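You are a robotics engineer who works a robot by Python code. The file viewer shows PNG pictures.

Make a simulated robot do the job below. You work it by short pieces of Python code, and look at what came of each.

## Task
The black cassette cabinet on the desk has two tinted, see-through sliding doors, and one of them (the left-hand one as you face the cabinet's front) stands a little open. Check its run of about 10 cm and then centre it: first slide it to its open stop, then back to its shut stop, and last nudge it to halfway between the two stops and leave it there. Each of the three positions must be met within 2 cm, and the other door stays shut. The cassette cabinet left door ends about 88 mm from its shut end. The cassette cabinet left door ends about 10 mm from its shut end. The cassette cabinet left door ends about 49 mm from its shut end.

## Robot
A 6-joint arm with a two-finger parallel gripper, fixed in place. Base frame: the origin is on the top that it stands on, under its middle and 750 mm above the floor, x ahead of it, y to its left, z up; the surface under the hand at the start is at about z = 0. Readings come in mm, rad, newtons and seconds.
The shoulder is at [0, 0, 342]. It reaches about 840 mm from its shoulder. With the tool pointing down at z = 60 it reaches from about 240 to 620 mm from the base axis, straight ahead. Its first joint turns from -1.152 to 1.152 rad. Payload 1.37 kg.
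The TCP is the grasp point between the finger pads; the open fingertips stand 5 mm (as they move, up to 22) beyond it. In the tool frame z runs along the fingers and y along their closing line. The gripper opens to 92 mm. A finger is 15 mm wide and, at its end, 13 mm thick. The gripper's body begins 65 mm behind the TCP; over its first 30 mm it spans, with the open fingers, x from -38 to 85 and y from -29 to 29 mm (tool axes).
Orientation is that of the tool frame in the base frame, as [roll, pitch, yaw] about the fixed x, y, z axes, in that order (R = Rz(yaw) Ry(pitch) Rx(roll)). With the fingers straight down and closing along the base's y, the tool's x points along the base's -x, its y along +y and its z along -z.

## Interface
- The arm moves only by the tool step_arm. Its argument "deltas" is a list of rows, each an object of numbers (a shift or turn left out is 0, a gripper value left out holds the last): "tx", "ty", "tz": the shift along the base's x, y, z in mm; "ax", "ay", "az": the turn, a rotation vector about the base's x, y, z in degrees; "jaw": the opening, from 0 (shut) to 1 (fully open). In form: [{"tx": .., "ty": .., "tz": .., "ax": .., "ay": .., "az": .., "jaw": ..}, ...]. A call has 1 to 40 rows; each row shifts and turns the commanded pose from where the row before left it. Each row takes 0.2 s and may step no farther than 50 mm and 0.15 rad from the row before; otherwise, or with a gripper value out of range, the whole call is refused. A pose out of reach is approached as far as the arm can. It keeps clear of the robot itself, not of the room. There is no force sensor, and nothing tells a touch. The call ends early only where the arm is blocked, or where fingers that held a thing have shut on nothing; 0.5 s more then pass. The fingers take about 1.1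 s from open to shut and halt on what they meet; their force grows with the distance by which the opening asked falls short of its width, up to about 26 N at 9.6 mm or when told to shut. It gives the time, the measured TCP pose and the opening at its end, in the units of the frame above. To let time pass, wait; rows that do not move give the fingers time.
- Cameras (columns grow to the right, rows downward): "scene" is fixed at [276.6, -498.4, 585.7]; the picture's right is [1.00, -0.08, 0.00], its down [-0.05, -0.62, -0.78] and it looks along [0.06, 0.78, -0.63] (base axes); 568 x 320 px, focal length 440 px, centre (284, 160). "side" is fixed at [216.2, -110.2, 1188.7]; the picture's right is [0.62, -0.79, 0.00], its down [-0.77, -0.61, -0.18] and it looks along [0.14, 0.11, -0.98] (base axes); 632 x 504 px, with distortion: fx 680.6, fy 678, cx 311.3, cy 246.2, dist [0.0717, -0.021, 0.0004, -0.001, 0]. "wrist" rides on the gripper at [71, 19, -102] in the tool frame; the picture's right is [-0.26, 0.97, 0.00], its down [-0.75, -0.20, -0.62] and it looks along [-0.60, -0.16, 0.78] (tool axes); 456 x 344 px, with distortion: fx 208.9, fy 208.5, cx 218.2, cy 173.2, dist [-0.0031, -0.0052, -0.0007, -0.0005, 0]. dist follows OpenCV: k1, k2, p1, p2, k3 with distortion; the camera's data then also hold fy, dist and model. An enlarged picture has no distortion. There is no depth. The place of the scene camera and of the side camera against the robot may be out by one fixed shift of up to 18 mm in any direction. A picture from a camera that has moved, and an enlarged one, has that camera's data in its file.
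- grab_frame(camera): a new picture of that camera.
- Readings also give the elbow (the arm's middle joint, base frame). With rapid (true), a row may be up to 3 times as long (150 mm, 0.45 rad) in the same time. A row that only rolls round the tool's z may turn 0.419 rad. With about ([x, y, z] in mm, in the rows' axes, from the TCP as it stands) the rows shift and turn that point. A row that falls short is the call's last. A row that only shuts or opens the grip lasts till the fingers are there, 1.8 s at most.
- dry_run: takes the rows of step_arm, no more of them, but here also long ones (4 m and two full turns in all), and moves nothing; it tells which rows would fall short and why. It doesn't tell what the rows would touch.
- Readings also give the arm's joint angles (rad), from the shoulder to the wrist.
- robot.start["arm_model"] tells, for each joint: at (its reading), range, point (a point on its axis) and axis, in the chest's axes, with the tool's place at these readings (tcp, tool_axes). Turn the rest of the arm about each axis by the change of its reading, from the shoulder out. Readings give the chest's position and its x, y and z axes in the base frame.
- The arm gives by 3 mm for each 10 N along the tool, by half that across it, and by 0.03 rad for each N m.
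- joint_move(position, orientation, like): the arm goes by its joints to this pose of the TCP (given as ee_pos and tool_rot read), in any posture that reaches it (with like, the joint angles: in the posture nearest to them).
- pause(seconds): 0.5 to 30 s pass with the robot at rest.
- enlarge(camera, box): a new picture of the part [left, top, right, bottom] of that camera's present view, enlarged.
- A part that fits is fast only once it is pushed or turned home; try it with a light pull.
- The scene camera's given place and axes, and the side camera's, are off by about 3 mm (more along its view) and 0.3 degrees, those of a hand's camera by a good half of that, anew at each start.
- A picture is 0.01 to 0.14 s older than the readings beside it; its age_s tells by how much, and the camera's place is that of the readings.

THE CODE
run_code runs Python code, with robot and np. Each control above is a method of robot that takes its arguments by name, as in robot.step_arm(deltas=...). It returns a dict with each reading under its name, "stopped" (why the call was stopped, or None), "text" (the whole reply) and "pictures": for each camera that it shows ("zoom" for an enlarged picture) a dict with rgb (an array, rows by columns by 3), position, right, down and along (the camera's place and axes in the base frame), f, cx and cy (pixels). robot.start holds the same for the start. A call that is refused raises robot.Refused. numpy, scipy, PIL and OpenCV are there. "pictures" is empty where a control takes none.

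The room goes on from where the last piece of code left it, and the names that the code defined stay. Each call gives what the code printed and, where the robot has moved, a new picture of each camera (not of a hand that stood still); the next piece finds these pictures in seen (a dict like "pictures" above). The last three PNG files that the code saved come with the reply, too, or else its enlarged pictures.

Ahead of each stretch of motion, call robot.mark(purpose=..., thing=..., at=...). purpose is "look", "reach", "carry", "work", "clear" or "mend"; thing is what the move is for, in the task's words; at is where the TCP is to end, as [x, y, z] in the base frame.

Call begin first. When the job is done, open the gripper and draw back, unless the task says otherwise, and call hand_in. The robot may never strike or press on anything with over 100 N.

Request:
begin()

```text
The code runs in /workdir/runs/start0.
clock: 0.0
ee_pos: [471.6, 143.6, 221.1]
tool_rot: [3.141, 0.001, 3.141]
finger_gap: 92.1
joint angles: [-0.297, 0.744, 0.0, 1.578, 0.0, 0.819, 0.295]
elbow: [255.8, 76.7, 586.0]
chest position: [-0.3, 0.0, 341.5]
chest axes: [[1.0, 0.0, 0.0], [0.0, 1.0, 0.0], [0.0, 0.0, 1.0]]
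at 0 s; pictures: scene, wrist, side
```

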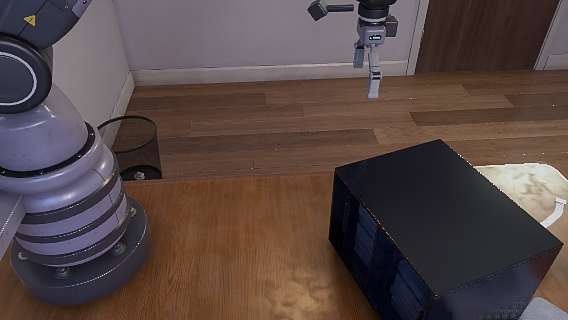

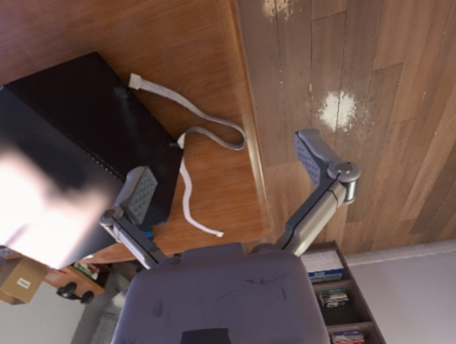

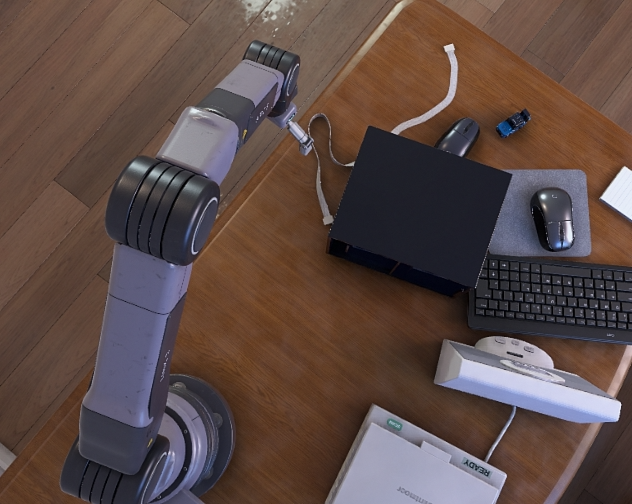

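```python
print(robot.start.keys())
for k,v in robot.start.items():
    if k!='pictures': print(k,v)
for c,p in robot.start['pictures'].items():
    print(c,{k:v for k,v in p.items() if k!='rgb'})
from PIL import Image
def boost(rgb,g=0.5):
    return (255*(rgb/255.)**g).astype(np.uint8)
r=robot.enlarge(camera='scene',box=[310,140,470,320]); z1=r['pictures']['zoom']; print(z1['rgb'].shape,{k:v for k,v in z1.items() if k!='rgb'})
Image.fromarray(boost(z1['rgb'])).save('a.png')
r=robot.enlarge(camera='side',box=[315,200,495,320]); z2=r['pictures']['zoom']; print(z2['rgb'].shape,{k:v for k,v in z2.items() if k!='rgb'})
Image.fromarray(boost(z2['rgb'])).save('b.png')
```

```text
dict_keys(['stopped', 'text', 'clock', 'ee_pos', 'tool_rot', 'finger_gap', 'joint angles', 'elbow', 'chest position', 'chest axes', 'pictures', 'arm_model'])
stopped None
text clock: 0.0
ee_pos: [471.6, 143.6, 221.1]
tool_rot: [3.141, 0.001, 3.141]
finger_gap: 92.1
joint angles: [-0.297, 0.744, 0.0, 1.578, 0.0, 0.819, 0.295]
elbow: [255.8, 76.7, 586.0]
chest position: [-0.3, 0.0, 341.5]
chest axes: [[1.0, 0.0, 0.0], [0.0, 1.0, 0.0], [0.0, 0.0, 1.0]]
clock 0.0
ee_pos [471.6, 143.6, 221.1]
tool_rot [3.141, 0.001, 3.141]
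finger_gap 92.1
joint angles [-0.297, 0.744, 0.0, 1.578, 0.0, 0.819, 0.295]
elbow [255.8, 76.7, 586.0]
chest position [-0.3, 0.0, 341.5]
chest axes [[1.0, 0.0, 0.0], [0.0, 1.0, 0.0], [0.0, 0.0, 1.0]]
arm_model {'at': [-0.29601, 0.74368, 0.0, 1.57795, 0.0007, 0.81856, 0.29531], 'range': [[-1.11701, 1.11701], [-1.46608, 2.05949], [0.0, 0.0], [0.03491, 2.56563], [-2.86234, 2.86234], [-2.00713, 2.00713], [-3.00197, 3.00197]], 'point': [[0.0, 0.0, -122.0], [0.0, 0.0, 0.0], [69.6, 21.2, 79.2], [253.5, 77.3, 243.2], [336.4, 102.6, 204.0], [470.4, 143.4, 73.3], [470.4, 143.5, 5.3]], 'axis': [[0.0, 0.0, -1.0], [-0.2917, 0.9565, 0.0], [0.0, 0.0, 0.0], [-0.2917, 0.9565, 0.0], [0.6994, 0.2133, -0.6822], [-0.2912, 0.9567, 0.0006], [0.0012, 0.001, -1.0]], 'slides': [False, False, False, False, False, False, False], 'tcp': [470.6, 143.6, -120.7], 'tool_axes': [[-1.0, -0.0002, -0.0012], [-0.0002, 1.0, 0.001], [0.0012, 0.001, -1.0]]}
scene {'position': array([ 276.6, -498.4,  585.7]), 'right': array([ 0.9969, -0.0785,  0.    ]), 'down': array([-0.0492, -0.6239, -0.78  ]), 'along': array([ 0.0613,  0.7775, -0.6258]), 'f': 439.6, 'cx': 284.0, 'cy': 160.0, 'age_s': 0.033}
wrist {'position': array([399. , 162.8, 321.3]), 'right': array([2.615e-01, 9.652e-01, 2.000e-04]), 'down': array([ 0.7532, -0.2042,  0.6254]), 'along': array([ 0.6036, -0.1634, -0.7804]), 'f': 208.9, 'cx': 218.2, 'cy': 173.2, 'fy': 208.5, 'dist': array([-0.0031, -0.0052, -0.0007, -0.0005,  0.    ]), 'model': 'radial', 'age_s': 0.052}
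side {'position': array([ 216.2, -110.2, 1188.7]), 'right': array([ 0.6165, -0.7873,  0.    ]), 'down': array([-0.7744, -0.6064, -0.1804]), 'along': array([ 0.142 ,  0.1112, -0.9836]), 'f': 680.6, 'cx': 311.3, 'cy': 246.2, 'fy': 678.0, 'dist': array([ 0.0717, -0.021 ,  0.0004, -0.001 ,  0.    ]), 'model': 'radial', 'age_s': 0.034}
(320, 568, 3) {'position': array([ 276.6, -498.4,  585.7]), 'right': array([ 0.9969, -0.0785,  0.    ]), 'down': array([-0.0492, -0.6239, -0.78  ]), 'along': array([ 0.0613,  0.7775, -0.6258]), 'f': 781.5, 'cx': 95.6, 'cy': 35.6, 'age_s': 0.033}
(504, 632, 3) {'position': array([ 216.2, -110.2, 1188.7]), 'right': array([ 0.6165, -0.7873,  0.    ]), 'down': array([-0.7744, -0.6064, -0.1804]), 'along': array([ 0.142 ,  0.1112, -0.9836]), 'f': 2399.3, 'cx': -13.0, 'cy': 203.4, 'age_s': 0.034}
at 0 s; pictures: a.png, b.png
```

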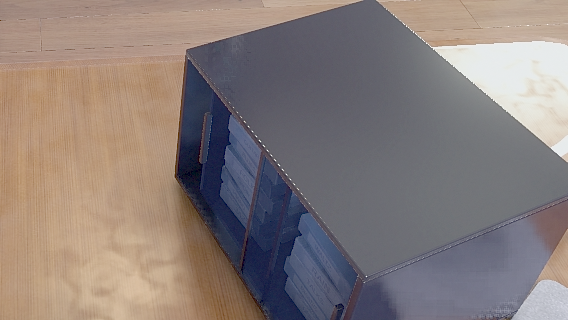

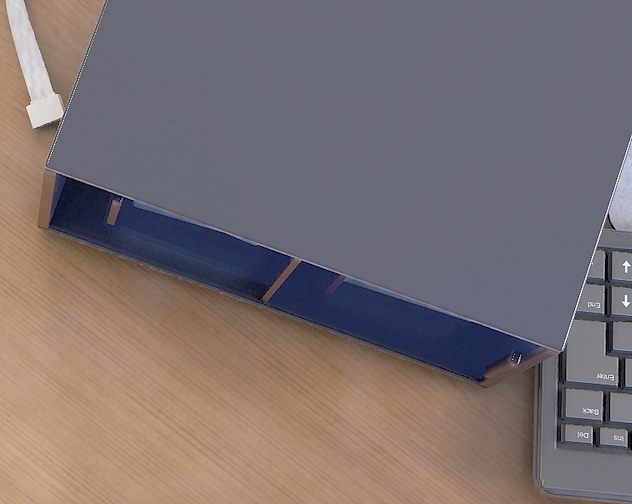

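```python
def zoom(cam,box,name,g=0.5,s=2):
    z=robot.enlarge(camera=cam,box=box)['pictures']['zoom']
    im=Image.fromarray(boost(z['rgb'],g)); im=im.resize((im.width*s,im.height*s),Image.BICUBIC); im.save(name)
    print(name,z['rgb'].shape,z['f'],z['cx'],z['cy'])
    return z
za=zoom('scene',[315,160,421,260],'a.png',0.45)
zb=zoom('side',[320,215,420,295],'b.png',0.45)
zc=zoom('scene',[360,220,466,320],'c.png',0.45)
```

```text
a.png (320, 568, 3) 1406.7 15.2 0.0
b.png (504, 632, 3) 4274.2 -52.2 196.5
c.png (320, 568, 3) 1406.7 -128.8 -192.0
at 0 s; pictures: a.png, b.png, c.png
```

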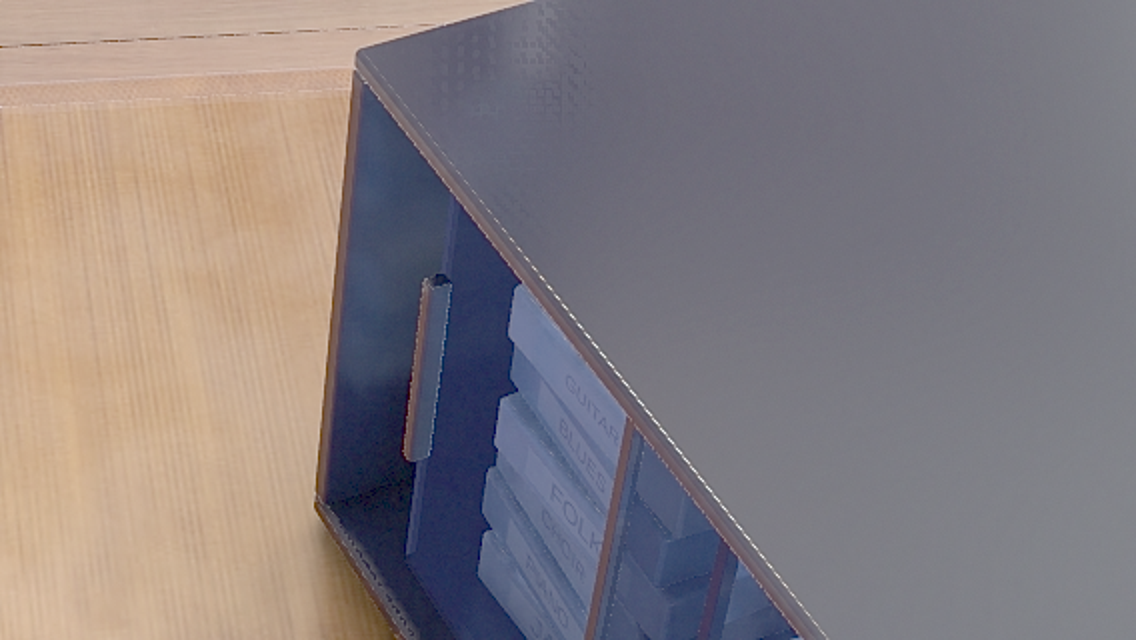

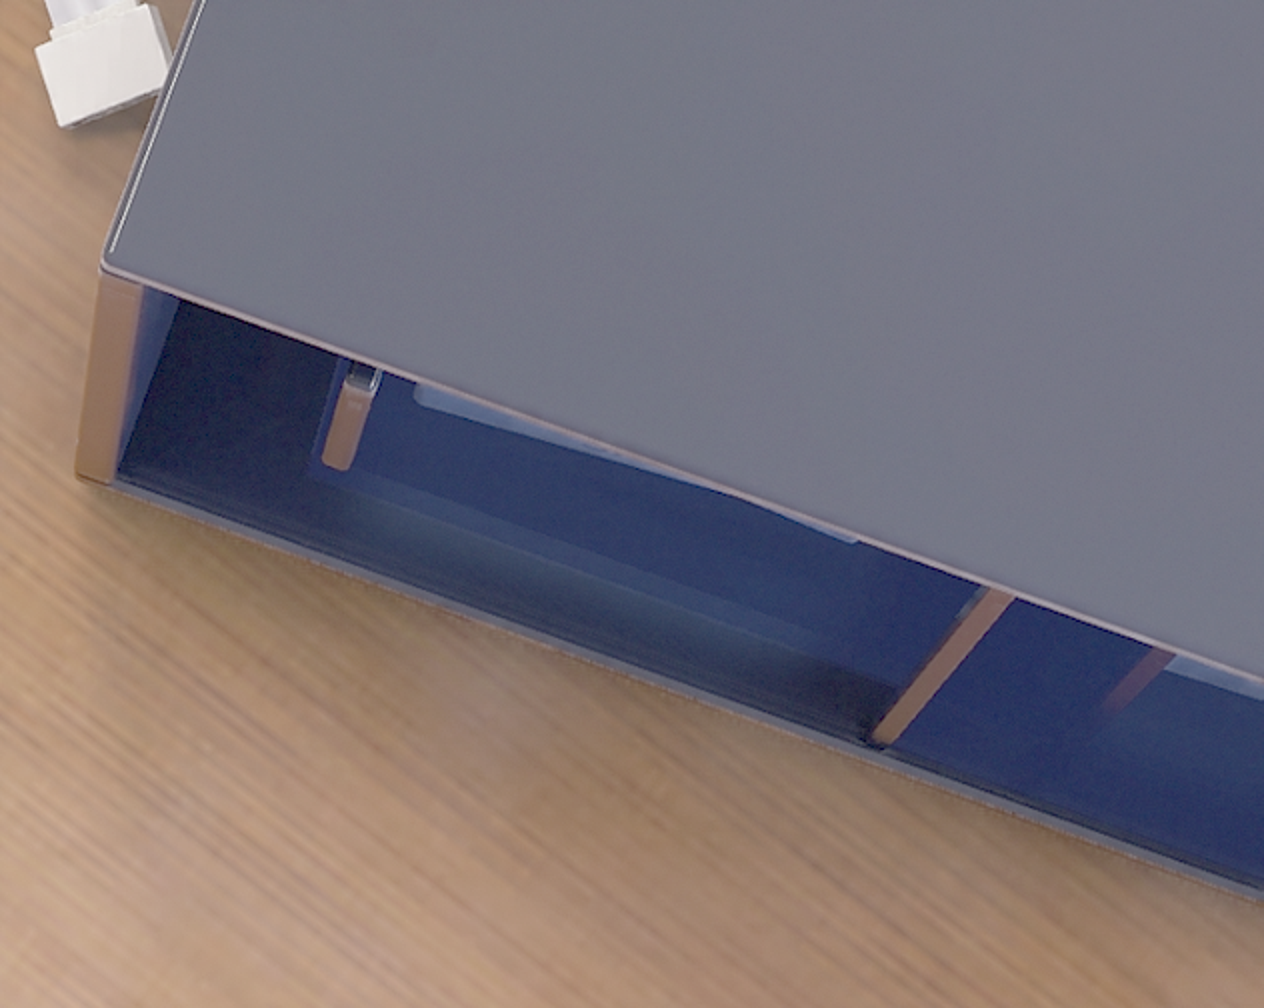

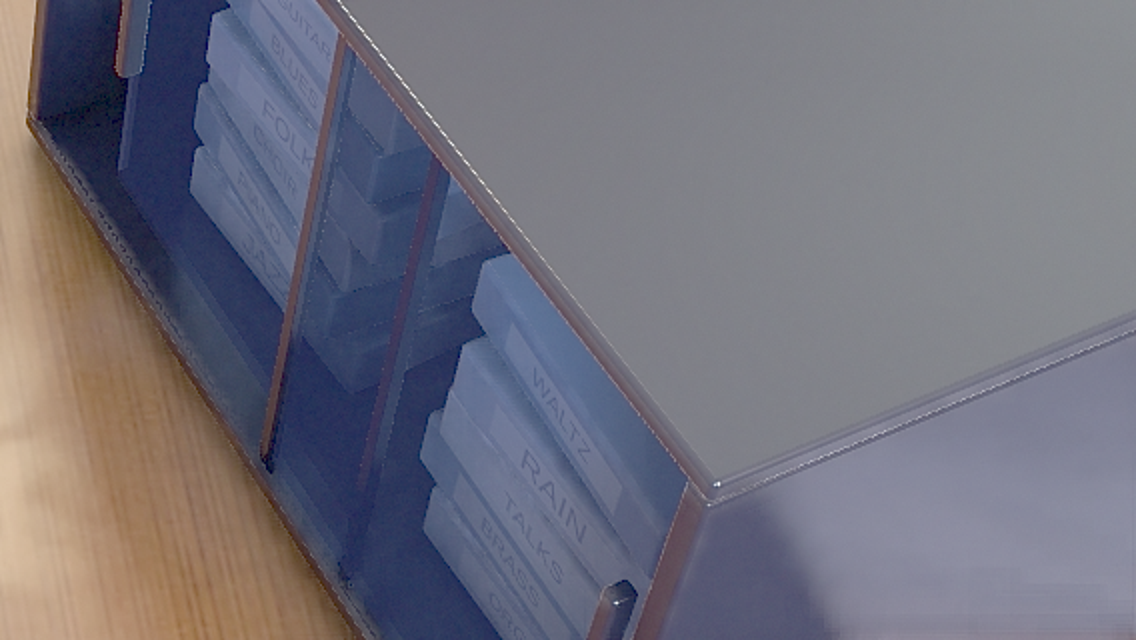

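```python
import cv2
def ray(p,u,v,s=1):
    u=(u+0.5)/s-0.5 if s!=1 else u; v=(v+0.5)/s-0.5 if s!=1 else v
    fy=p.get('fy',p['f'])
    if 'dist' in p and p['dist'] is not None:
        K=np.array([[p['f'],0,p['cx']],[0,fy,p['cy']],[0,0,1]])
        x,y=cv2.undistortPoints(np.array([[[u,v]]],float),K,np.array(p['dist']))[0,0]
    else:
        x=(u-p['cx'])/p['f']; y=(v-p['cy'])/fy
    d=np.array(p['along'])+x*np.array(p['right'])+y*np.array(p['down'])
    return np.array(p['position'],float),d/np.linalg.norm(d)
def tri(*rays):
    A=np.zeros((3,3));b=np.zeros(3)
    for o,d in rays:
        M=np.eye(3)-np.outer(d,d);A+=M;b+=M@o
    x=np.linalg.solve(A,b)
    return x.round(1),[round(np.linalg.norm(np.cross(x-o,d)),1) for o,d in rays]
def onz(r,z):
    o,d=r; return (o+d*(z-o[2])/d[2]).round(1)
def proj(p,X,s=1):
    d=np.array(X)-p['position']; z=d@p['along']
    u=p['cx']+p['f']*(d@p['right'])/z; v=p['cy']+p.get('fy',p['f'])*(d@p['down'])/z
    return np.array([(u+.5)*s-.5,(v+.5)*s-.5])
S=robot.start['pictures']
print('TL top',tri(ray(za,356,52,2),ray(zb,102,260,2)))
print('BL',tri(ray(za,316,508,2),ray(zb,76,478,2)))
print('handle top front',tri(ray(za,429,283,2),ray(zb,358,388,2)))
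print('handle bot front',tri(ray(za,409,459,2),ray(zb,335,468,2)))
print('right door edge bottom',tri(ray(zc,265,460,2),ray(zb,879,745,2)))
print('TR top',tri(ray(zc,714,492,2),ray(z2,563,351)))
print('R handle top',tri(ray(zc,610,598,2),ray(z2,515,360)))
print('door left bottom',tri(ray(za,409,556,2),ray(zb,312,472,2)))
print('back L top',tri(ray(S['scene'],441,139),ray(S['side'],369,126)))
print('back R top',tri(ray(S['scene'],563,243),ray(S['side'],512,174)))
print('back L top wrist',tri(ray(S['scene'],441,139),ray(S['side'],369,126),ray(S['wrist'],183,149)))
zw=zoom('wrist',[0,30,230,260],'a.png',0.45)
zoom('scene',[330,20,430,110],'b.png',0.8)
zoom('side',[260,90,340,170],'c.png',0.8)
```

```text
TL top (array([391.6,  -4.3, 168. ]), [np.float64(0.4), np.float64(0.4)])
BL (array([392.3,  -4.1,   9. ]), [np.float64(0.3), np.float64(0.3)])
handle top front (array([406.7, -35.3, 122.4]), [np.float64(0.2), np.float64(0.2)])
handle bot front (array([407.1, -35.3,  61.6]), [np.float64(0.1), np.float64(0.1)])
right door edge bottom (array([ 430.8, -115.2,   13.7]), [np.float64(0.1), np.float64(0.1)])
TR top (array([ 465.7, -228.7,  164.6]), [np.float64(0.0), np.float64(0.0)])
R handle top (array([ 460.1, -219.4,  118. ]), [np.float64(0.4), np.float64(0.4)])
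door left bottom (array([411.8, -30.2,  18.6]), [np.float64(0.2), np.float64(0.2)])
back L top (array([571.8,  52.1, 169.9]), [np.float64(1.1), np.float64(1.1)])
back R top (array([ 645.1, -169.2,  168.6]), [np.float64(0.8), np.float64(0.8)])
back L top wrist (array([564.4,  73.8, 126.9]), [np.float64(32.8), np.float64(25.3), np.float64(51.7)])
a.png (347, 456, 3) 309.7 366.6 215.9
b.png (320, 568, 3) 1563.0 -57.3 497.8
c.png (504, 632, 3) 4296.1 386.9 986.4
at 0 s; pictures: a.png, b.png, c.png
```

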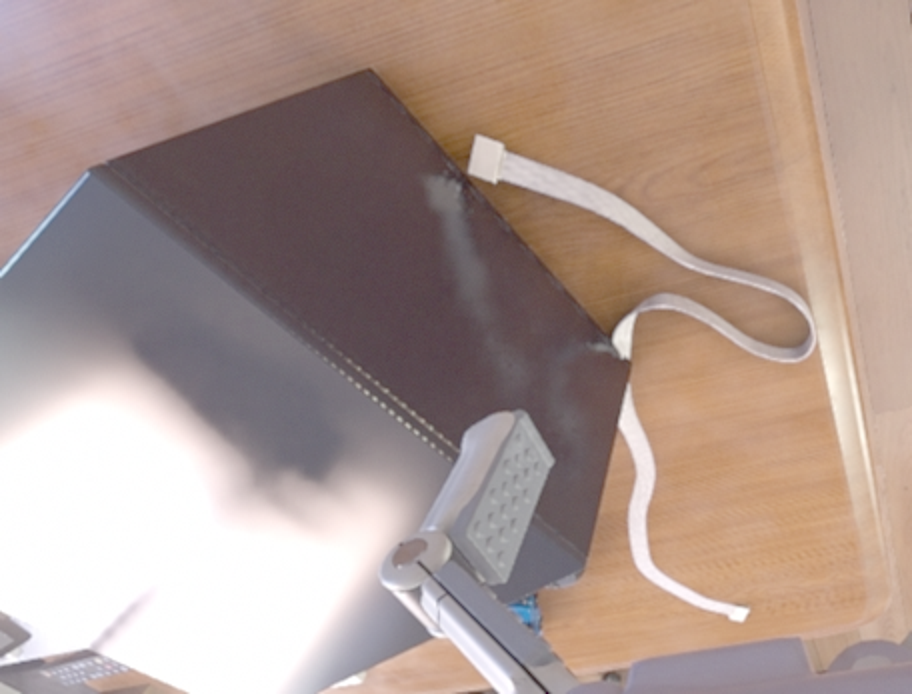

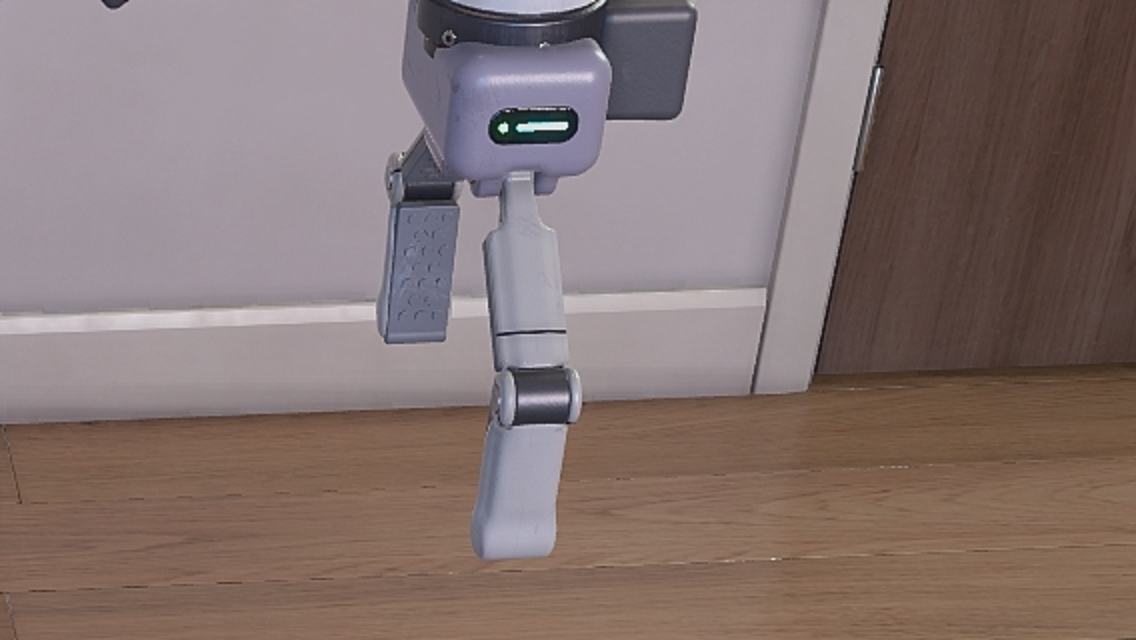

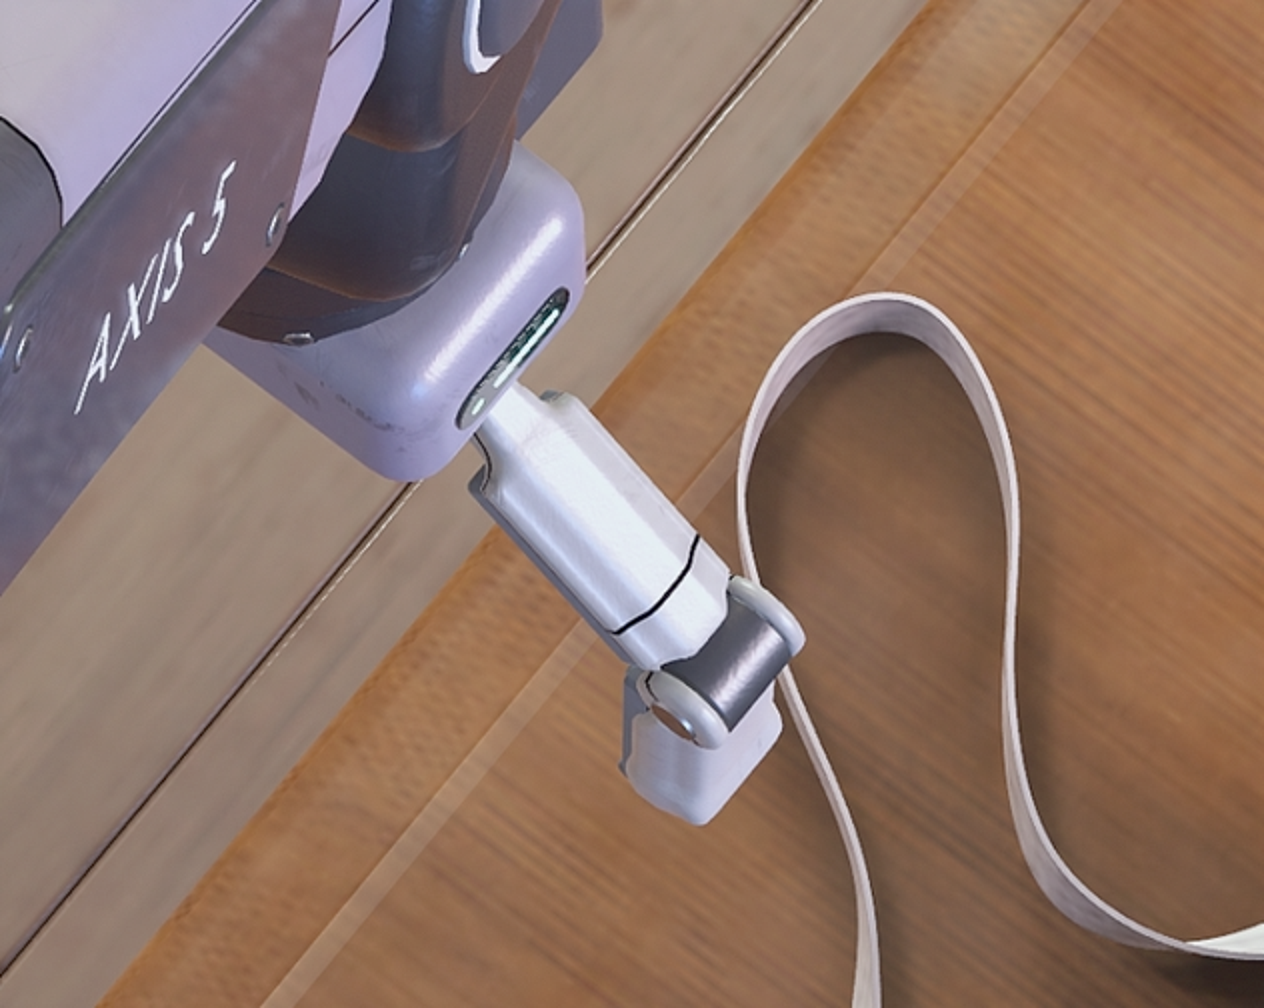

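```python
from scipy.optimize import least_squares
zf1=robot.enlarge(camera='scene',box=[330,20,430,110])['pictures']['zoom']
zf2=robot.enlarge(camera='side',box=[260,90,340,170])['pictures']['zoom']
print('knuckle', tri(ray(zf1,540,396,2),ray(zf2,727,662,2)))
print('tip outer', tri(ray(zf1,514,552,2),ray(zf2,738,775,2)))
o,d=ray(zf1,415,342,2); print('far tip pad edge', o+d*(143.6+46-o[1])/d[1])
P=[np.array([391.6,-4.3,168.]),np.array([392.3,-4.1,9]),np.array([571.8,52.1,169.9])]
U=[(97,166),(371,69),(583,572)]
def res(s):
    return np.concatenate([proj(zw,p+s,2)-u for p,u in zip(P,U)])
r=least_squares(res,[0,0,0]); print(r.x,r.fun)
def res2(s):
    return np.concatenate([res(s), (proj(zf1,np.array([471,143.6+46,216])-s,2)-[415,342])/3])
r=least_squares(res2,[0,0,0]); print(r.x,r.fun)
print('plug', tri(ray(zw,478,134,2),ray(zb,62,126,2)))
zoom('scene',[290,0,410,110],'a.png',0.8)
zoom('side',[130,200,632,504],'b.png',0.8)
```

```text
knuckle (array([463.5,  90.3, 267.5]), [np.float64(0.2), np.float64(0.2)])
tip outer (array([462.9,  89. , 230. ]), [np.float64(0.7), np.float64(0.7)])
far tip pad edge [461.3930514  189.6        230.00607158]
[  9.37955837  -3.94637805 -13.89865291] [-2.03987049  1.86585507  4.56432654 -1.01465907 -0.84701451 -2.0918315 ]
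[  9.30895519  -3.47544508 -13.38064253] [-2.4447223   1.67505767  4.85551529 -1.30620709 -0.10513922 -1.39096869
 -0.57048562 -1.43296628]
plug (array([434.7,  28.4,   6.5]), [np.float64(3.0), np.float64(3.0)])
a.png (320, 568, 3) 1278.8 92.0 465.5
b.png (504, 632, 3) 865.9 229.2 176.4
at 0 s; pictures: a.png, b.png
```

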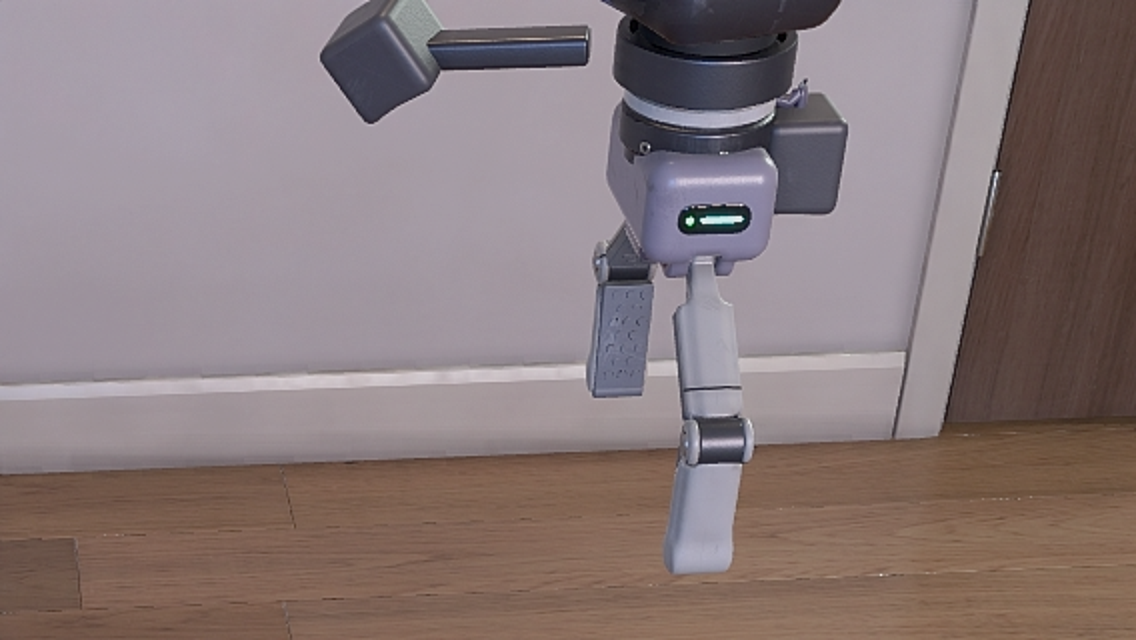

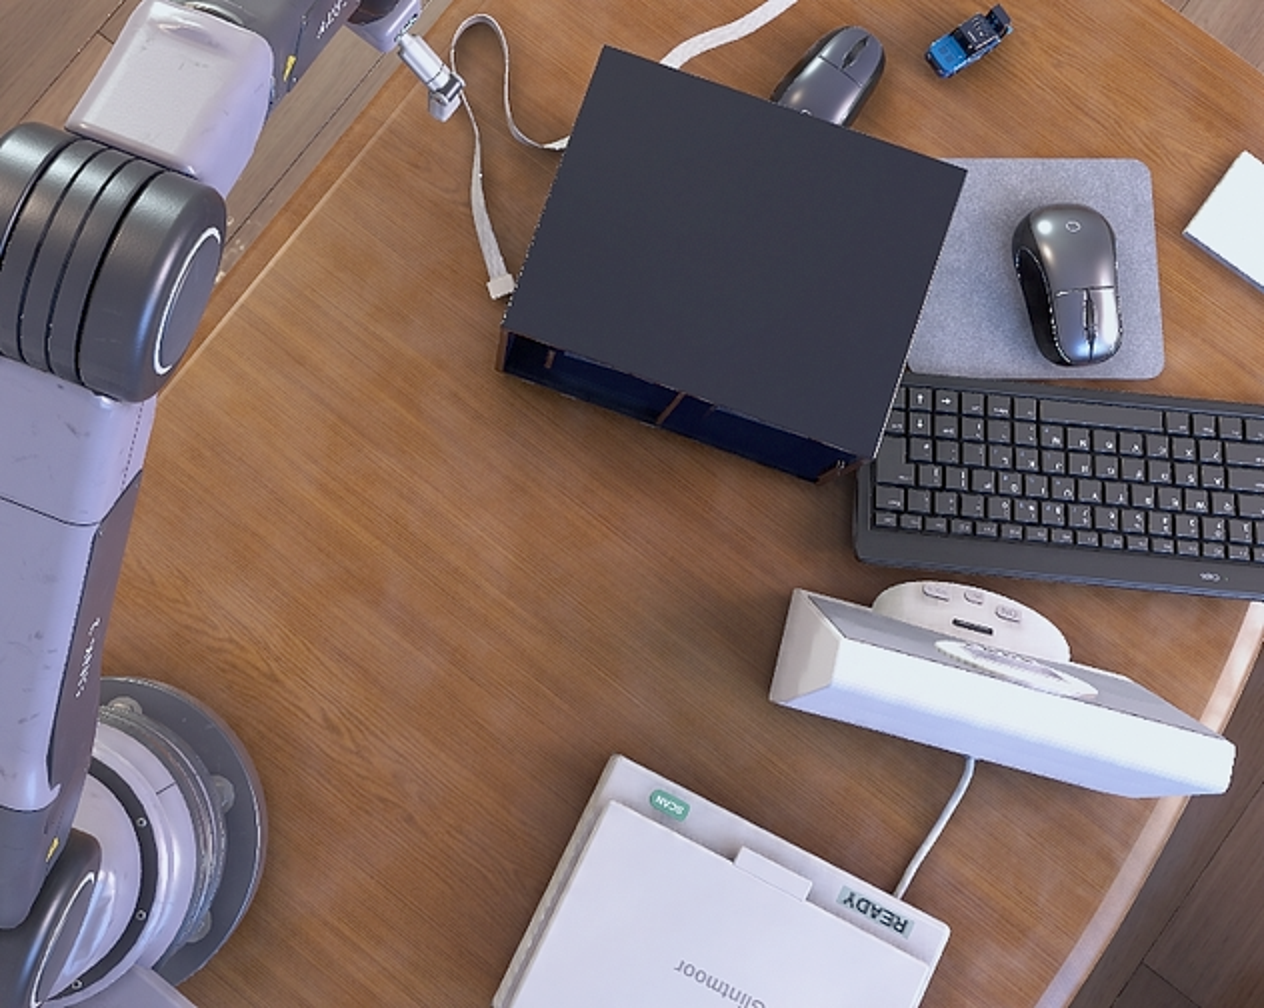

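```python
def zoomavg(cam,box,name,g=0.5,s=2,n=6,gain=1.0):
    zs=[robot.enlarge(camera=cam,box=box)['pictures']['zoom'] for i in range(n)]
    a=np.mean([z['rgb'].astype(float) for z in zs],0)
    im=Image.fromarray((255*np.clip(gain*a/255.,0,1)**g).astype(np.uint8)); im=im.resize((im.width*s,im.height*s),Image.BICUBIC); im.save(name)
    z=zs[0]; print(name,z['rgb'].shape,z['f'],z['cx'],z['cy'])
    return z
ha=zoomavg('scene',[310,190,404,243],'a.png',0.55,gain=2.5,n=3)
hb=zoomavg('side',[322,225,372,265],'b.png',0.55,gain=2.5,n=3)
hc=zoomavg('scene',[310,225,404,278],'c.png',0.55,gain=2.5,n=3)
```

```text
a.png (320, 568, 3) 2654.2 -156.8 -181.1
b.png (504, 632, 3) 8557.2 -132.6 267.5
c.png (320, 568, 3) 2654.2 -156.8 -392.5
at 0 s; pictures: a.png, b.png, c.png
```

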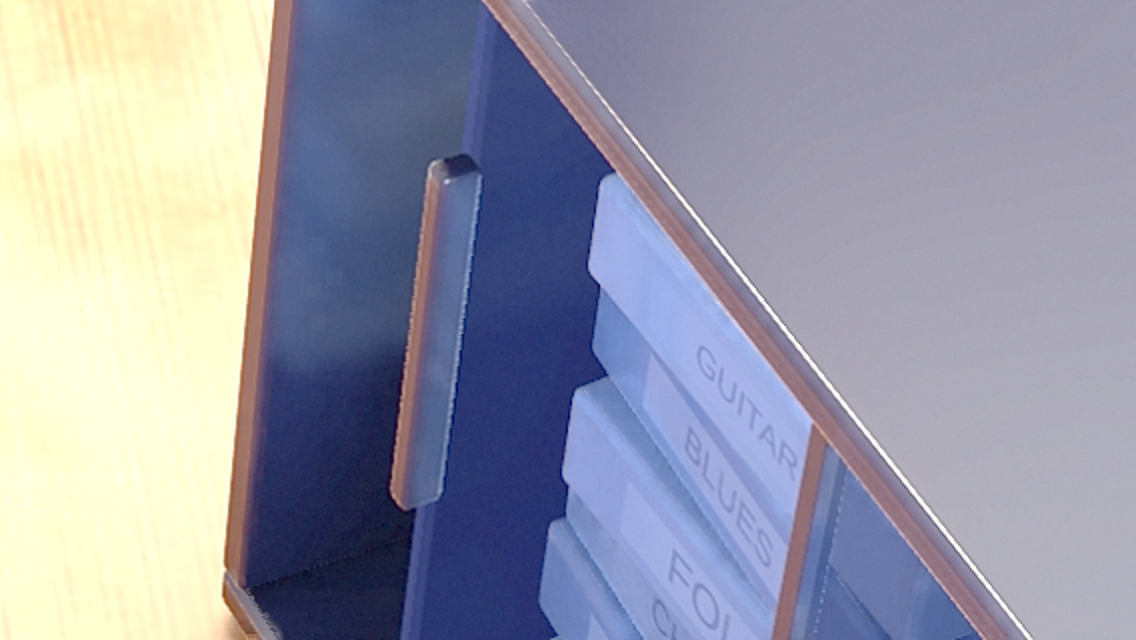

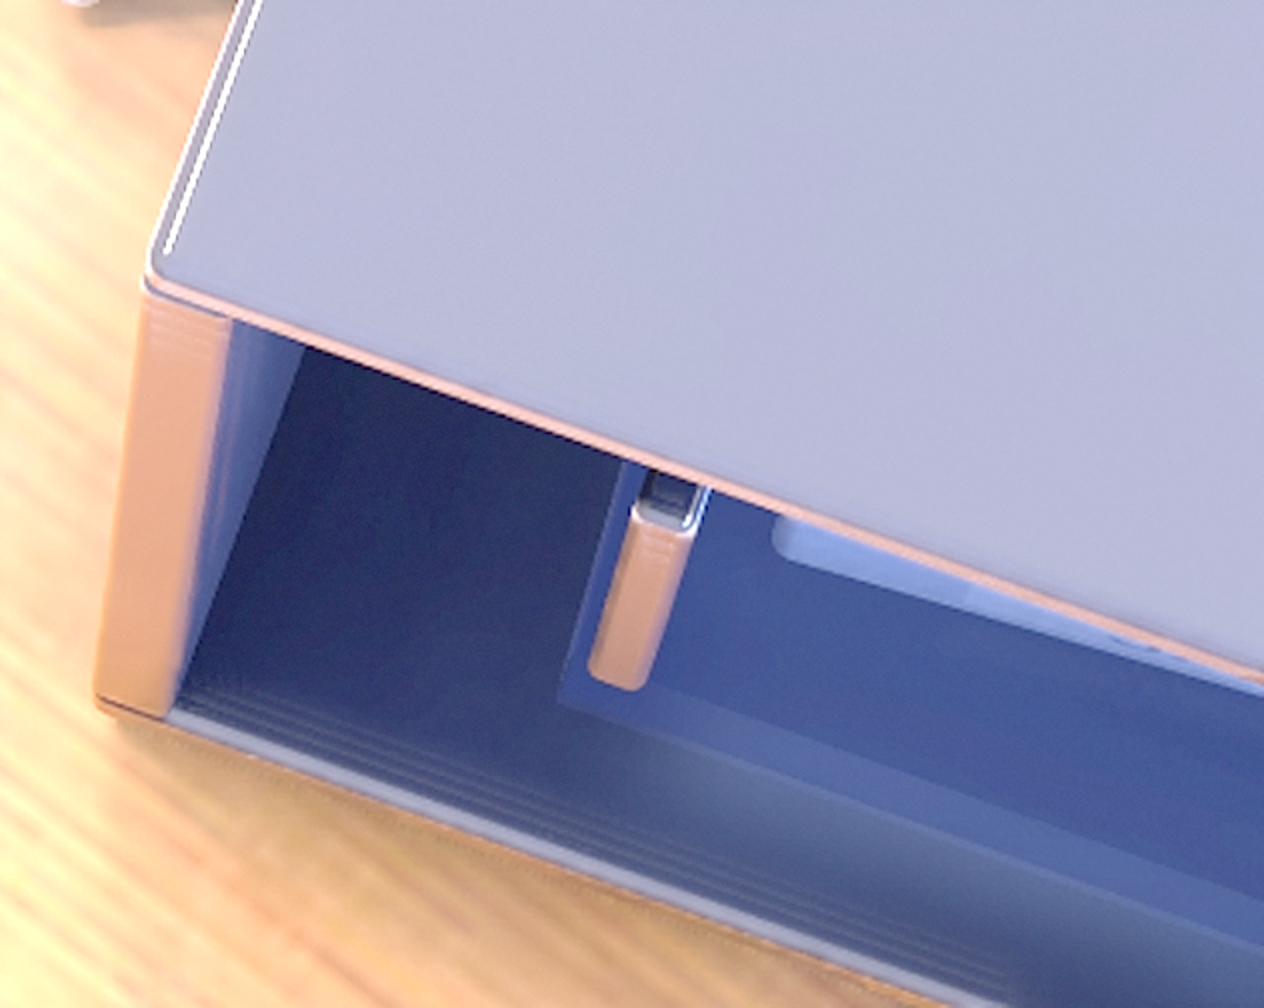

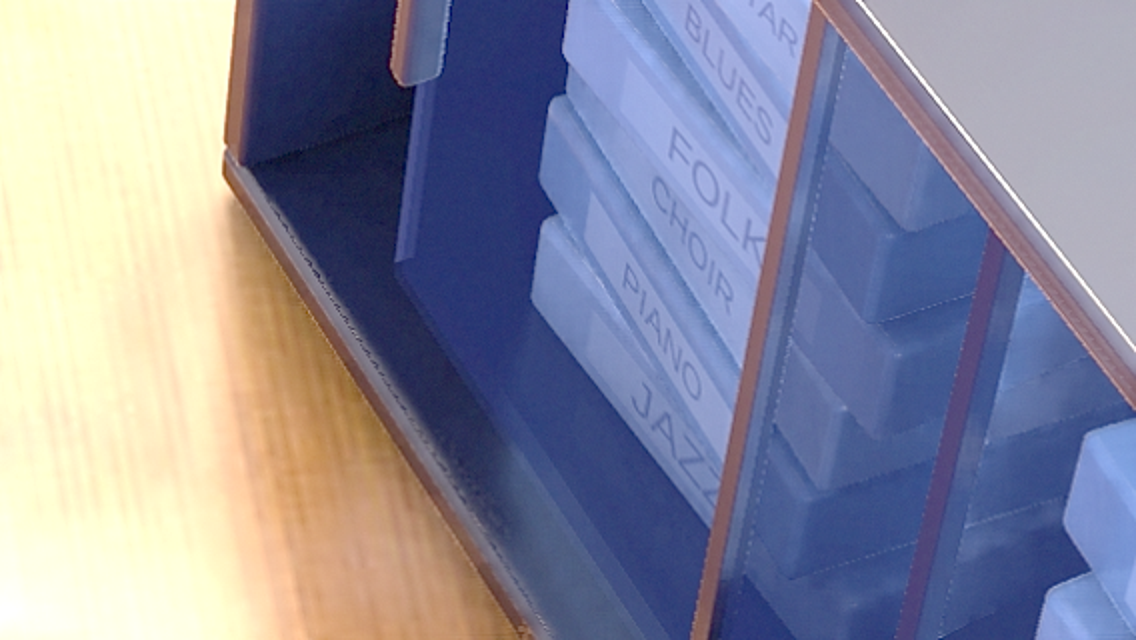

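```python
from scipy.spatial.transform import Rotation as Rot
ang=np.radians(18.2)
N=np.array([np.cos(ang),np.sin(ang),0]); Uv=np.array([np.sin(ang),-np.cos(ang),0]); Z=np.array([0,0,1.])
Oc=np.array([391.8,-4.1,0])
def cab(p): d=np.array(p)-Oc; return np.array([d@Uv,d@N,d[2]]).round(1)
def onn(r,n): o,d=r; return o+d*((n-(o-Oc)@N)/(d@N))
def onu(r,u): o,d=r; return o+d*((u-(o-Oc)@Uv)/(d@Uv))
print('h top front R',cab(tri(ray(ha,441,184,2),ray(hb,693,535,2))[0]))
print('h top front L',cab(tri(ray(ha,428,163,2),ray(hb,632,513,2))[0]))
print('h bot front R',cab(tri(ray(ha,404,511,2),ray(hb,640,693,2))[0]))
print('h top back R',cab(onz(ray(ha,482,172,2),122.5)))
print('door corner',cab(tri(ray(hc,394,273,2),ray(hb,557,700,2))[0]))
print('wall outer/inner bottom',cab(tri(ray(hc,224,147,2),ray(hb,96,697,2))[0]),cab(tri(ray(hc,240,166,2),ray(hb,168,720,2))[0]))
print('wall outer/inner top',cab(onz(ray(hb,144,290,2),163)),cab(onz(ray(hb,231,320,2),163)))
print('R door strip',cab(onn(ray(zb,872,738,2),2)),cab(onn(ray(zb,888,746,2),2)),cab(onn(ray(zb,990,588,2),2)),cab(onn(ray(zb,1014,597,2),2)))
print('L door strip',cab(onn(ray(zb,1152,647,2),10)),cab(onn(ray(zb,1176,656,2),10)))
print('TR',cab([465.7,-228.7,164.6]),'Rh',cab([460.1,-219.4,118]))
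am=robot.start['arm_model']; C=np.array([0,0,341.7])
def fk(q,pts=False):
    R=np.eye(3); t=np.zeros(3); out=[]
    for i in range(7):
        a=np.array(am['axis'][i]); p=np.array(am['point'][i])
        out.append(R@p+t+C)
        if np.linalg.norm(a)<.5: continue
        Ri=Rot.from_rotvec(a/np.linalg.norm(a)*(q[i]-am['at'][i])).as_matrix()
        t=R@(p-Ri@p)+t; R=R@Ri
    P=R@np.array(am['tcp'])+t+C; RR=R@np.array(am['tool_axes']).T
    return (P,RR,out) if pts else (P,RR)
def ik(P,R,q0):
    idx=[0,1,3,4,5,6]
    def f(x):
        q=np.zeros(7); q[idx]=x; p,r=fk(q)
        return np.r_[p-P,200*Rot.from_matrix(r@R.T).as_rotvec()]
    s=least_squares(f,np.array(q0)[idx]); q=np.zeros(7); q[idx]=s.x
    return q,np.abs(s.fun).max()
def toolR(tilt,yaw=0):
    t=np.radians(tilt); z=N*np.cos(t)-Z*np.sin(t); y=-Uv; x=np.cross(y,z)
    return Rot.from_rotvec(Z*np.radians(yaw)).as_matrix()@np.c_[x,y,z]
SH=np.array([9.2,-3,-12.])
def W(u,n,z): return Oc+SH*[1,1,0]+u*Uv+n*N+z*Z
np.set_printoptions(suppress=True,precision=2)
for tilt in [0,10,20,30]:
    R=toolR(tilt)
    for u,n in [(34,-40),(34,9),(20,9),(99,9),(58,-60)]:
        P=W(u,n,90)-22*R[:,2]
        q,e=ik(P,R,[.4,.7,0,2.2,-.8,-1,.5]); print(tilt,u,n,P,q,round(e,2),fk(q,1)[2][5])
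```

```text
h top front R [ 36.3   4.2 122.2]
h top front L [ 32.3   4.3 122.1]
h bot front R [36.1  4.5 62. ]
h top back R [ 36.6   9.1 122.5]
door corner [30.5 10.5 16.2]
wall outer/inner bottom [ 0.2 -0.1 14.8] [ 5.5 -0.2 16.5]
wall outer/inner top [  0.3  -0.2 163. ] [  5.9  -0.2 163. ]
R door strip [116.2   2.   19.4] [118.8   2.   17.6] [116.    2.  150.1] [119.2   2.  149.8]
L door strip [140.8  10.  107.9] [144.1  10.  107.6]
TR [2.364e+02 1.000e-01 1.646e+02] Rh [225.9  -2.4 118. ]
0 34 -40 [352.72 -58.76  90.  ] [ 0.62  1.52  0.    2.3  -1.05 -1.95 -0.57] 0.0 [ 168.44 -119.41   89.98]
0 34 9 [399.27 -43.46  90.  ] [ 0.45  1.47  0.    2.22 -0.85 -1.96 -0.4 ] 0.0 [ 214.99 -104.1    89.99]
0 20 9 [394.9  -30.16  90.  ] [ 0.41  1.49  0.    2.24 -0.82 -2.   -0.41] 0.0 [210.62 -90.8   89.99]
0 99 9 [ 419.57 -105.21   90.  ] [ 0.61  1.42  0.    2.08 -0.96 -1.78 -0.29] 0.0 [ 235.29 -165.84   90.  ]
0 58 -60 [341.22 -87.81  90.  ] [ 0.76  1.51  0.    2.27 -1.16 -1.86 -0.58] 0.0 [ 156.94 -148.46   89.98]
10 34 -40 [353.04 -58.66  93.82] [ 0.6   1.41  0.    2.39 -0.94 -1.8  -0.53] 0.0 [ 171.56 -118.39  127.49]
10 34 9 [399.59 -43.36  93.82] [ 0.44  1.36  0.    2.31 -0.77 -1.78 -0.36] 0.0 [ 218.11 -103.07  127.5 ]
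10 20 9 [395.21 -30.06  93.82] [ 0.4   1.38  0.    2.33 -0.73 -1.83 -0.37] 0.0 [213.73 -89.78 127.5 ]
10 99 9 [ 419.89 -105.1    93.82] [ 0.6   1.31  0.    2.17 -0.9  -1.6  -0.27] 0.0 [ 238.41 -164.82  127.51]
10 58 -60 [341.54 -87.71  93.82] [ 0.74  1.4   0.    2.37 -1.05 -1.71 -0.54] 0.0 [ 160.05 -147.43  127.49]
20 34 -40 [353.98 -58.35  97.52] [ 0.57  1.29  0.    2.47 -0.82 -1.64 -0.47] 0.0 [ 180.81 -115.34  163.87]
20 34 9 [400.53 -43.05  97.52] [ 0.41  1.24  0.    2.37 -0.68 -1.58 -0.31] 0.0 [ 227.36 -100.03  163.88]
20 20 9 [396.16 -29.75  97.52] [ 0.37  1.25  0.    2.4  -0.64 -1.63 -0.32] 0.0 [222.99 -86.73 163.88]
20 99 9 [ 420.83 -104.79   97.52] [ 0.58  1.2   0.    2.22 -0.84 -1.41 -0.22] 0.0 [ 247.67 -161.77  163.88]
20 58 -60 [342.48 -87.4   97.52] [ 0.71  1.28  0.    2.45 -0.93 -1.55 -0.49] 0.0 [ 169.31 -144.39  163.86]
30 34 -40 [355.52 -57.84 101.  ] [ 0.51  1.16  0.    2.51 -0.7  -1.43 -0.39] 0.0 [ 195.93 -110.37  198.  ]
30 34 9 [402.07 -42.54 101.  ] [ 0.37  1.12  0.    2.4  -0.6  -1.35 -0.24] 0.0 [242.48 -95.05 198.  ]
30 20 9 [397.7  -29.24 101.  ] [ 0.33  1.13  0.    2.43 -0.56 -1.39 -0.25] 0.0 [238.11 -81.76 198.  ]
30 99 9 [ 422.37 -104.29  101.  ] [ 0.54  1.09  0.    2.25 -0.78 -1.18 -0.16] 0.0 [ 262.78 -156.8   198.01]
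30 58 -60 [344.02 -86.89 101.  ] [ 0.65  1.15  0.    2.49 -0.81 -1.37 -0.41] 0.0 [ 184.43 -139.41  197.99]
at 0 s; pictures: none, as the robot has not moved
```

```python
TILT=15; RG=toolR(TILT); ZC=92
def cabw(p): d=np.array(p)-(Oc+SH*[1,1,0]); return np.array([d@Uv,d@N,d[2]])
def dbox(p):
    c=cabw(p); lo=np.array([0,0,0]); hi=np.array([237,190,158])
    return np.linalg.norm(np.maximum(0,np.maximum(lo-c,c-hi)))
def toolpts(gap=92):
    h=gap/2+14; tip=22 if gap<60 else 8
    L=[[x,y,z] for x in(-8,8) for y in(-h,h) for z in(tip,-30)]+[[x,y,z] for x in(-40,25) for y in(-30,30) for z in(-65,-110)]+[[x,y,z] for x in(50,70,102) for y in(0,42) for z in(-92,-125)]
    return np.array(L,float)
q0=np.array(robot.start['joint angles'])
Ppre=W(34.3,-30,ZC)-22*RG[:,2]
qp,e=ik(Ppre,RG,[.5,1.3,0,2.4,-.8,-1.6,-.5]); print(Ppre,qp)
for s in np.linspace(0,1,21):
    q=q0+(qp-q0)*s; P,R,o=fk(q,1); T=toolpts()@R.T+P
    print(round(s,2),P,cabw(P),'clear',round(min(dbox(t) for t in T)),'minz',round(T[:,2].min()),'wrist',round(dbox(o[5])))
```

```text
[363.03 -55.69  97.69] [ 0.55  1.34  0.    2.42 -0.84 -1.72 -0.46]
0.0 [470.35 143.93 220.83] [-121.81  113.05  220.83] clear 83 minz 213 wrist 284
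0.05 [482.26 120.04 197.41] [-95.39 116.91 197.41] clear 48 minz 188 wrist 254
0.1 [491.41  96.78 175.41] [-70.45 118.33 175.41] clear 16 minz 165 wrist 225
0.15 [497.84  74.63 154.81] [-47.39 117.53 154.81] clear 0 minz 143 wrist 198
0.2 [501.66  53.96 135.63] [-26.57 114.69 135.63] clear 0 minz 123 wrist 172
0.25 [502.97  35.1  117.88] [ -8.24 110.05 117.88] clear 0 minz 104 wrist 149
0.3 [501.94  18.27 101.61] [  7.42 103.81 101.61] clear 0 minz 87 wrist 128
0.35 [498.73   3.65  86.91] [20.32 96.19 86.91] clear 0 minz 72 wrist 109
0.4 [493.54  -8.71  73.92] [30.43 87.4  73.92] clear 0 minz 58 wrist 92
0.45 [486.59 -18.79  62.77] [37.84 77.66 62.77] clear 0 minz 47 wrist 77
0.5 [478.13 -26.69  53.65] [42.7  67.15 53.65] clear 0 minz 38 wrist 70
0.55 [468.41 -32.58  46.74] [45.26 56.08 46.74] clear 0 minz 31 wrist 73
0.6 [457.71 -36.69  42.21] [45.83 44.63 42.21] clear 0 minz 26 wrist 84
0.65 [446.3  -39.37  40.21] [44.8  32.96 40.21] clear 0 minz 25 wrist 101
0.7 [434.43 -40.99  40.87] [42.63 21.18 40.87] clear 0 minz 26 wrist 120
0.75 [422.35 -42.01  44.22] [39.83  9.38 44.22] clear 0 minz 21 wrist 141
0.8 [410.24 -42.92  50.25] [36.92 -2.41 50.25] clear 0 minz 17 wrist 161
0.85 [398.23 -44.25  58.86] [ 34.43 -14.23  58.86] clear 0 minz 14 wrist 182
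0.9 [386.39 -46.5   69.84] [ 32.87 -26.18  69.84] clear 11 minz 15 wrist 202
0.95 [374.7  -50.17  82.91] [ 32.7  -38.44  82.91] clear 25 minz 18 wrist 221
1.0 [363.03 -55.69  97.69] [ 34.3  -51.25  97.69] clear 41 minz 23 wrist 239
at 0 s; pictures: none, as the robot has not moved
```

```python
def bez(c,s):
    c=[np.array(x,float) for x in c]
    while len(c)>1: c=[a+(b-a)*s for a,b in zip(c[:-1],c[1:])]
    return c[0]
P0=np.array(robot.start['ee_pos']); R0=Rot.from_euler('xyz',robot.start['tool_rot']).as_matrix()
ctrl=[fk(q0)[0],[400,115,195],W(28,-85,125),Ppre]
def sm(s): return s*s*(3-2*s)
def plan(ss):
    out=[];q=q0.copy()
    for s in ss:
        P=bez(ctrl,s); w=1-(1-s)**1.3; qw=q0[4:]+(qp[4:]-q0[4:])*w
        f=lambda x: fk(np.r_[x[0],x[1],0,x[2],qw])[0]-P
        x=least_squares(f,q[[0,1,3]]).x; q=np.r_[x[0],x[1],0,x[2],qw]; out.append(q)
    return out
ss=np.linspace(0,1,21); Rp=R0
for s,q in zip(ss,plan(ss)):
    P,R,o=fk(q,1); T=toolpts(92-70*min(1,s/.6))@R.T+P
    print(round(s,2),q,cabw(P).round(),'clear',round(min(dbox(t) for t in T)),'minz',round(T[:,2].min()),np.degrees(Rot.from_matrix(R@Rp.T).as_rotvec()).round(1)); Rp=R
```

```text
0.0 [-0.3   0.74  0.    1.58  0.    0.82  0.29] [-122.  113.  221.] clear 83 minz 213 [-0.   0.   0.1]
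0.05 [-0.31  0.69  0.    1.71 -0.05  0.66  0.25] [-120.  101.  217.] clear 81 minz 207 [-0.7 -5.   5.7]
0.1 [-0.31  0.65  0.    1.84 -0.11  0.49  0.2 ] [-116.   89.  212.] clear 78 minz 201 [-0.4 -4.6  5.5]
0.15 [-0.29  0.62  0.    1.95 -0.16  0.34  0.15] [-111.   76.  207.] clear 73 minz 194 [-0.  -4.2  5.2]
0.2 [-0.27  0.6   0.    2.06 -0.21  0.18  0.1 ] [-104.   64.  201.] clear 66 minz 187 [ 0.3 -3.8  4.7]
0.25 [-0.24  0.59  0.    2.16 -0.26  0.03  0.06] [-96.  51. 195.] clear 58 minz 181 [ 0.7 -3.5  4. ]
0.3 [-0.19  0.59  0.    2.25 -0.31 -0.12  0.01] [-87.  38. 188.] clear 45 minz 161 [ 1.  -3.2  3.3]
0.35 [-0.14  0.6   0.    2.32 -0.36 -0.27 -0.03] [-77.  25. 181.] clear 37 minz 154 [ 1.3 -2.9  2.5]
0.4 [-0.07  0.62  0.    2.39 -0.41 -0.41 -0.07] [-66.  13. 174.] clear 30 minz 148 [ 1.7 -2.7  1.7]
0.45 [-0.    0.65  0.    2.44 -0.46 -0.55 -0.12] [-55.   1. 167.] clear 22 minz 142 [ 2.  -2.6  0.9]
0.5 [ 0.07  0.7   0.    2.49 -0.5  -0.69 -0.16] [-44. -10. 160.] clear 14 minz 135 [ 2.3 -2.6  0.1]
0.55 [ 0.15  0.75  0.    2.52 -0.54 -0.82 -0.2 ] [-33. -21. 153.] clear 9 minz 129 [ 2.5 -2.6 -0.5]
0.6 [ 0.23  0.81  0.    2.54 -0.59 -0.95 -0.23] [-22. -30. 145.] clear 4 minz 123 [ 2.6 -2.7 -1.1]
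0.65 [ 0.3   0.88  0.    2.56 -0.63 -1.07 -0.27] [-11. -38. 138.] clear 12 minz 117 [ 2.7 -2.9 -1.6]
0.7 [ 0.37  0.96  0.    2.56 -0.67 -1.19 -0.31] [ -1. -45. 131.] clear 20 minz 107 [ 2.6 -3.1 -1.8]
0.75 [ 0.43  1.03  0.    2.56 -0.7  -1.3  -0.34] [  8. -50. 125.] clear 25 minz 91 [ 2.4 -3.3 -2. ]
0.8 [ 0.48  1.1   0.    2.54 -0.74 -1.41 -0.37] [ 16. -54. 119.] clear 30 minz 75 [ 2.1 -3.5 -1.9]
0.85 [ 0.52  1.17  0.    2.52 -0.77 -1.51 -0.4 ] [ 23. -57. 113.] clear 32 minz 60 [ 1.8 -3.7 -1.7]
0.9 [ 0.54  1.24  0.    2.49 -0.8  -1.59 -0.43] [ 29. -57. 107.] clear 33 minz 46 [ 1.3 -3.8 -1.3]
0.95 [ 0.55  1.3   0.    2.46 -0.83 -1.67 -0.45] [ 32. -55. 102.] clear 32 minz 33 [ 0.9 -3.6 -0.8]
1.0 [ 0.55  1.34  0.    2.42 -0.84 -1.72 -0.46] [ 34. -51.  98.] clear 28 minz 23 [ 0.3 -3.  -0.1]
at 0 s; pictures: none, as the robot has not moved
```

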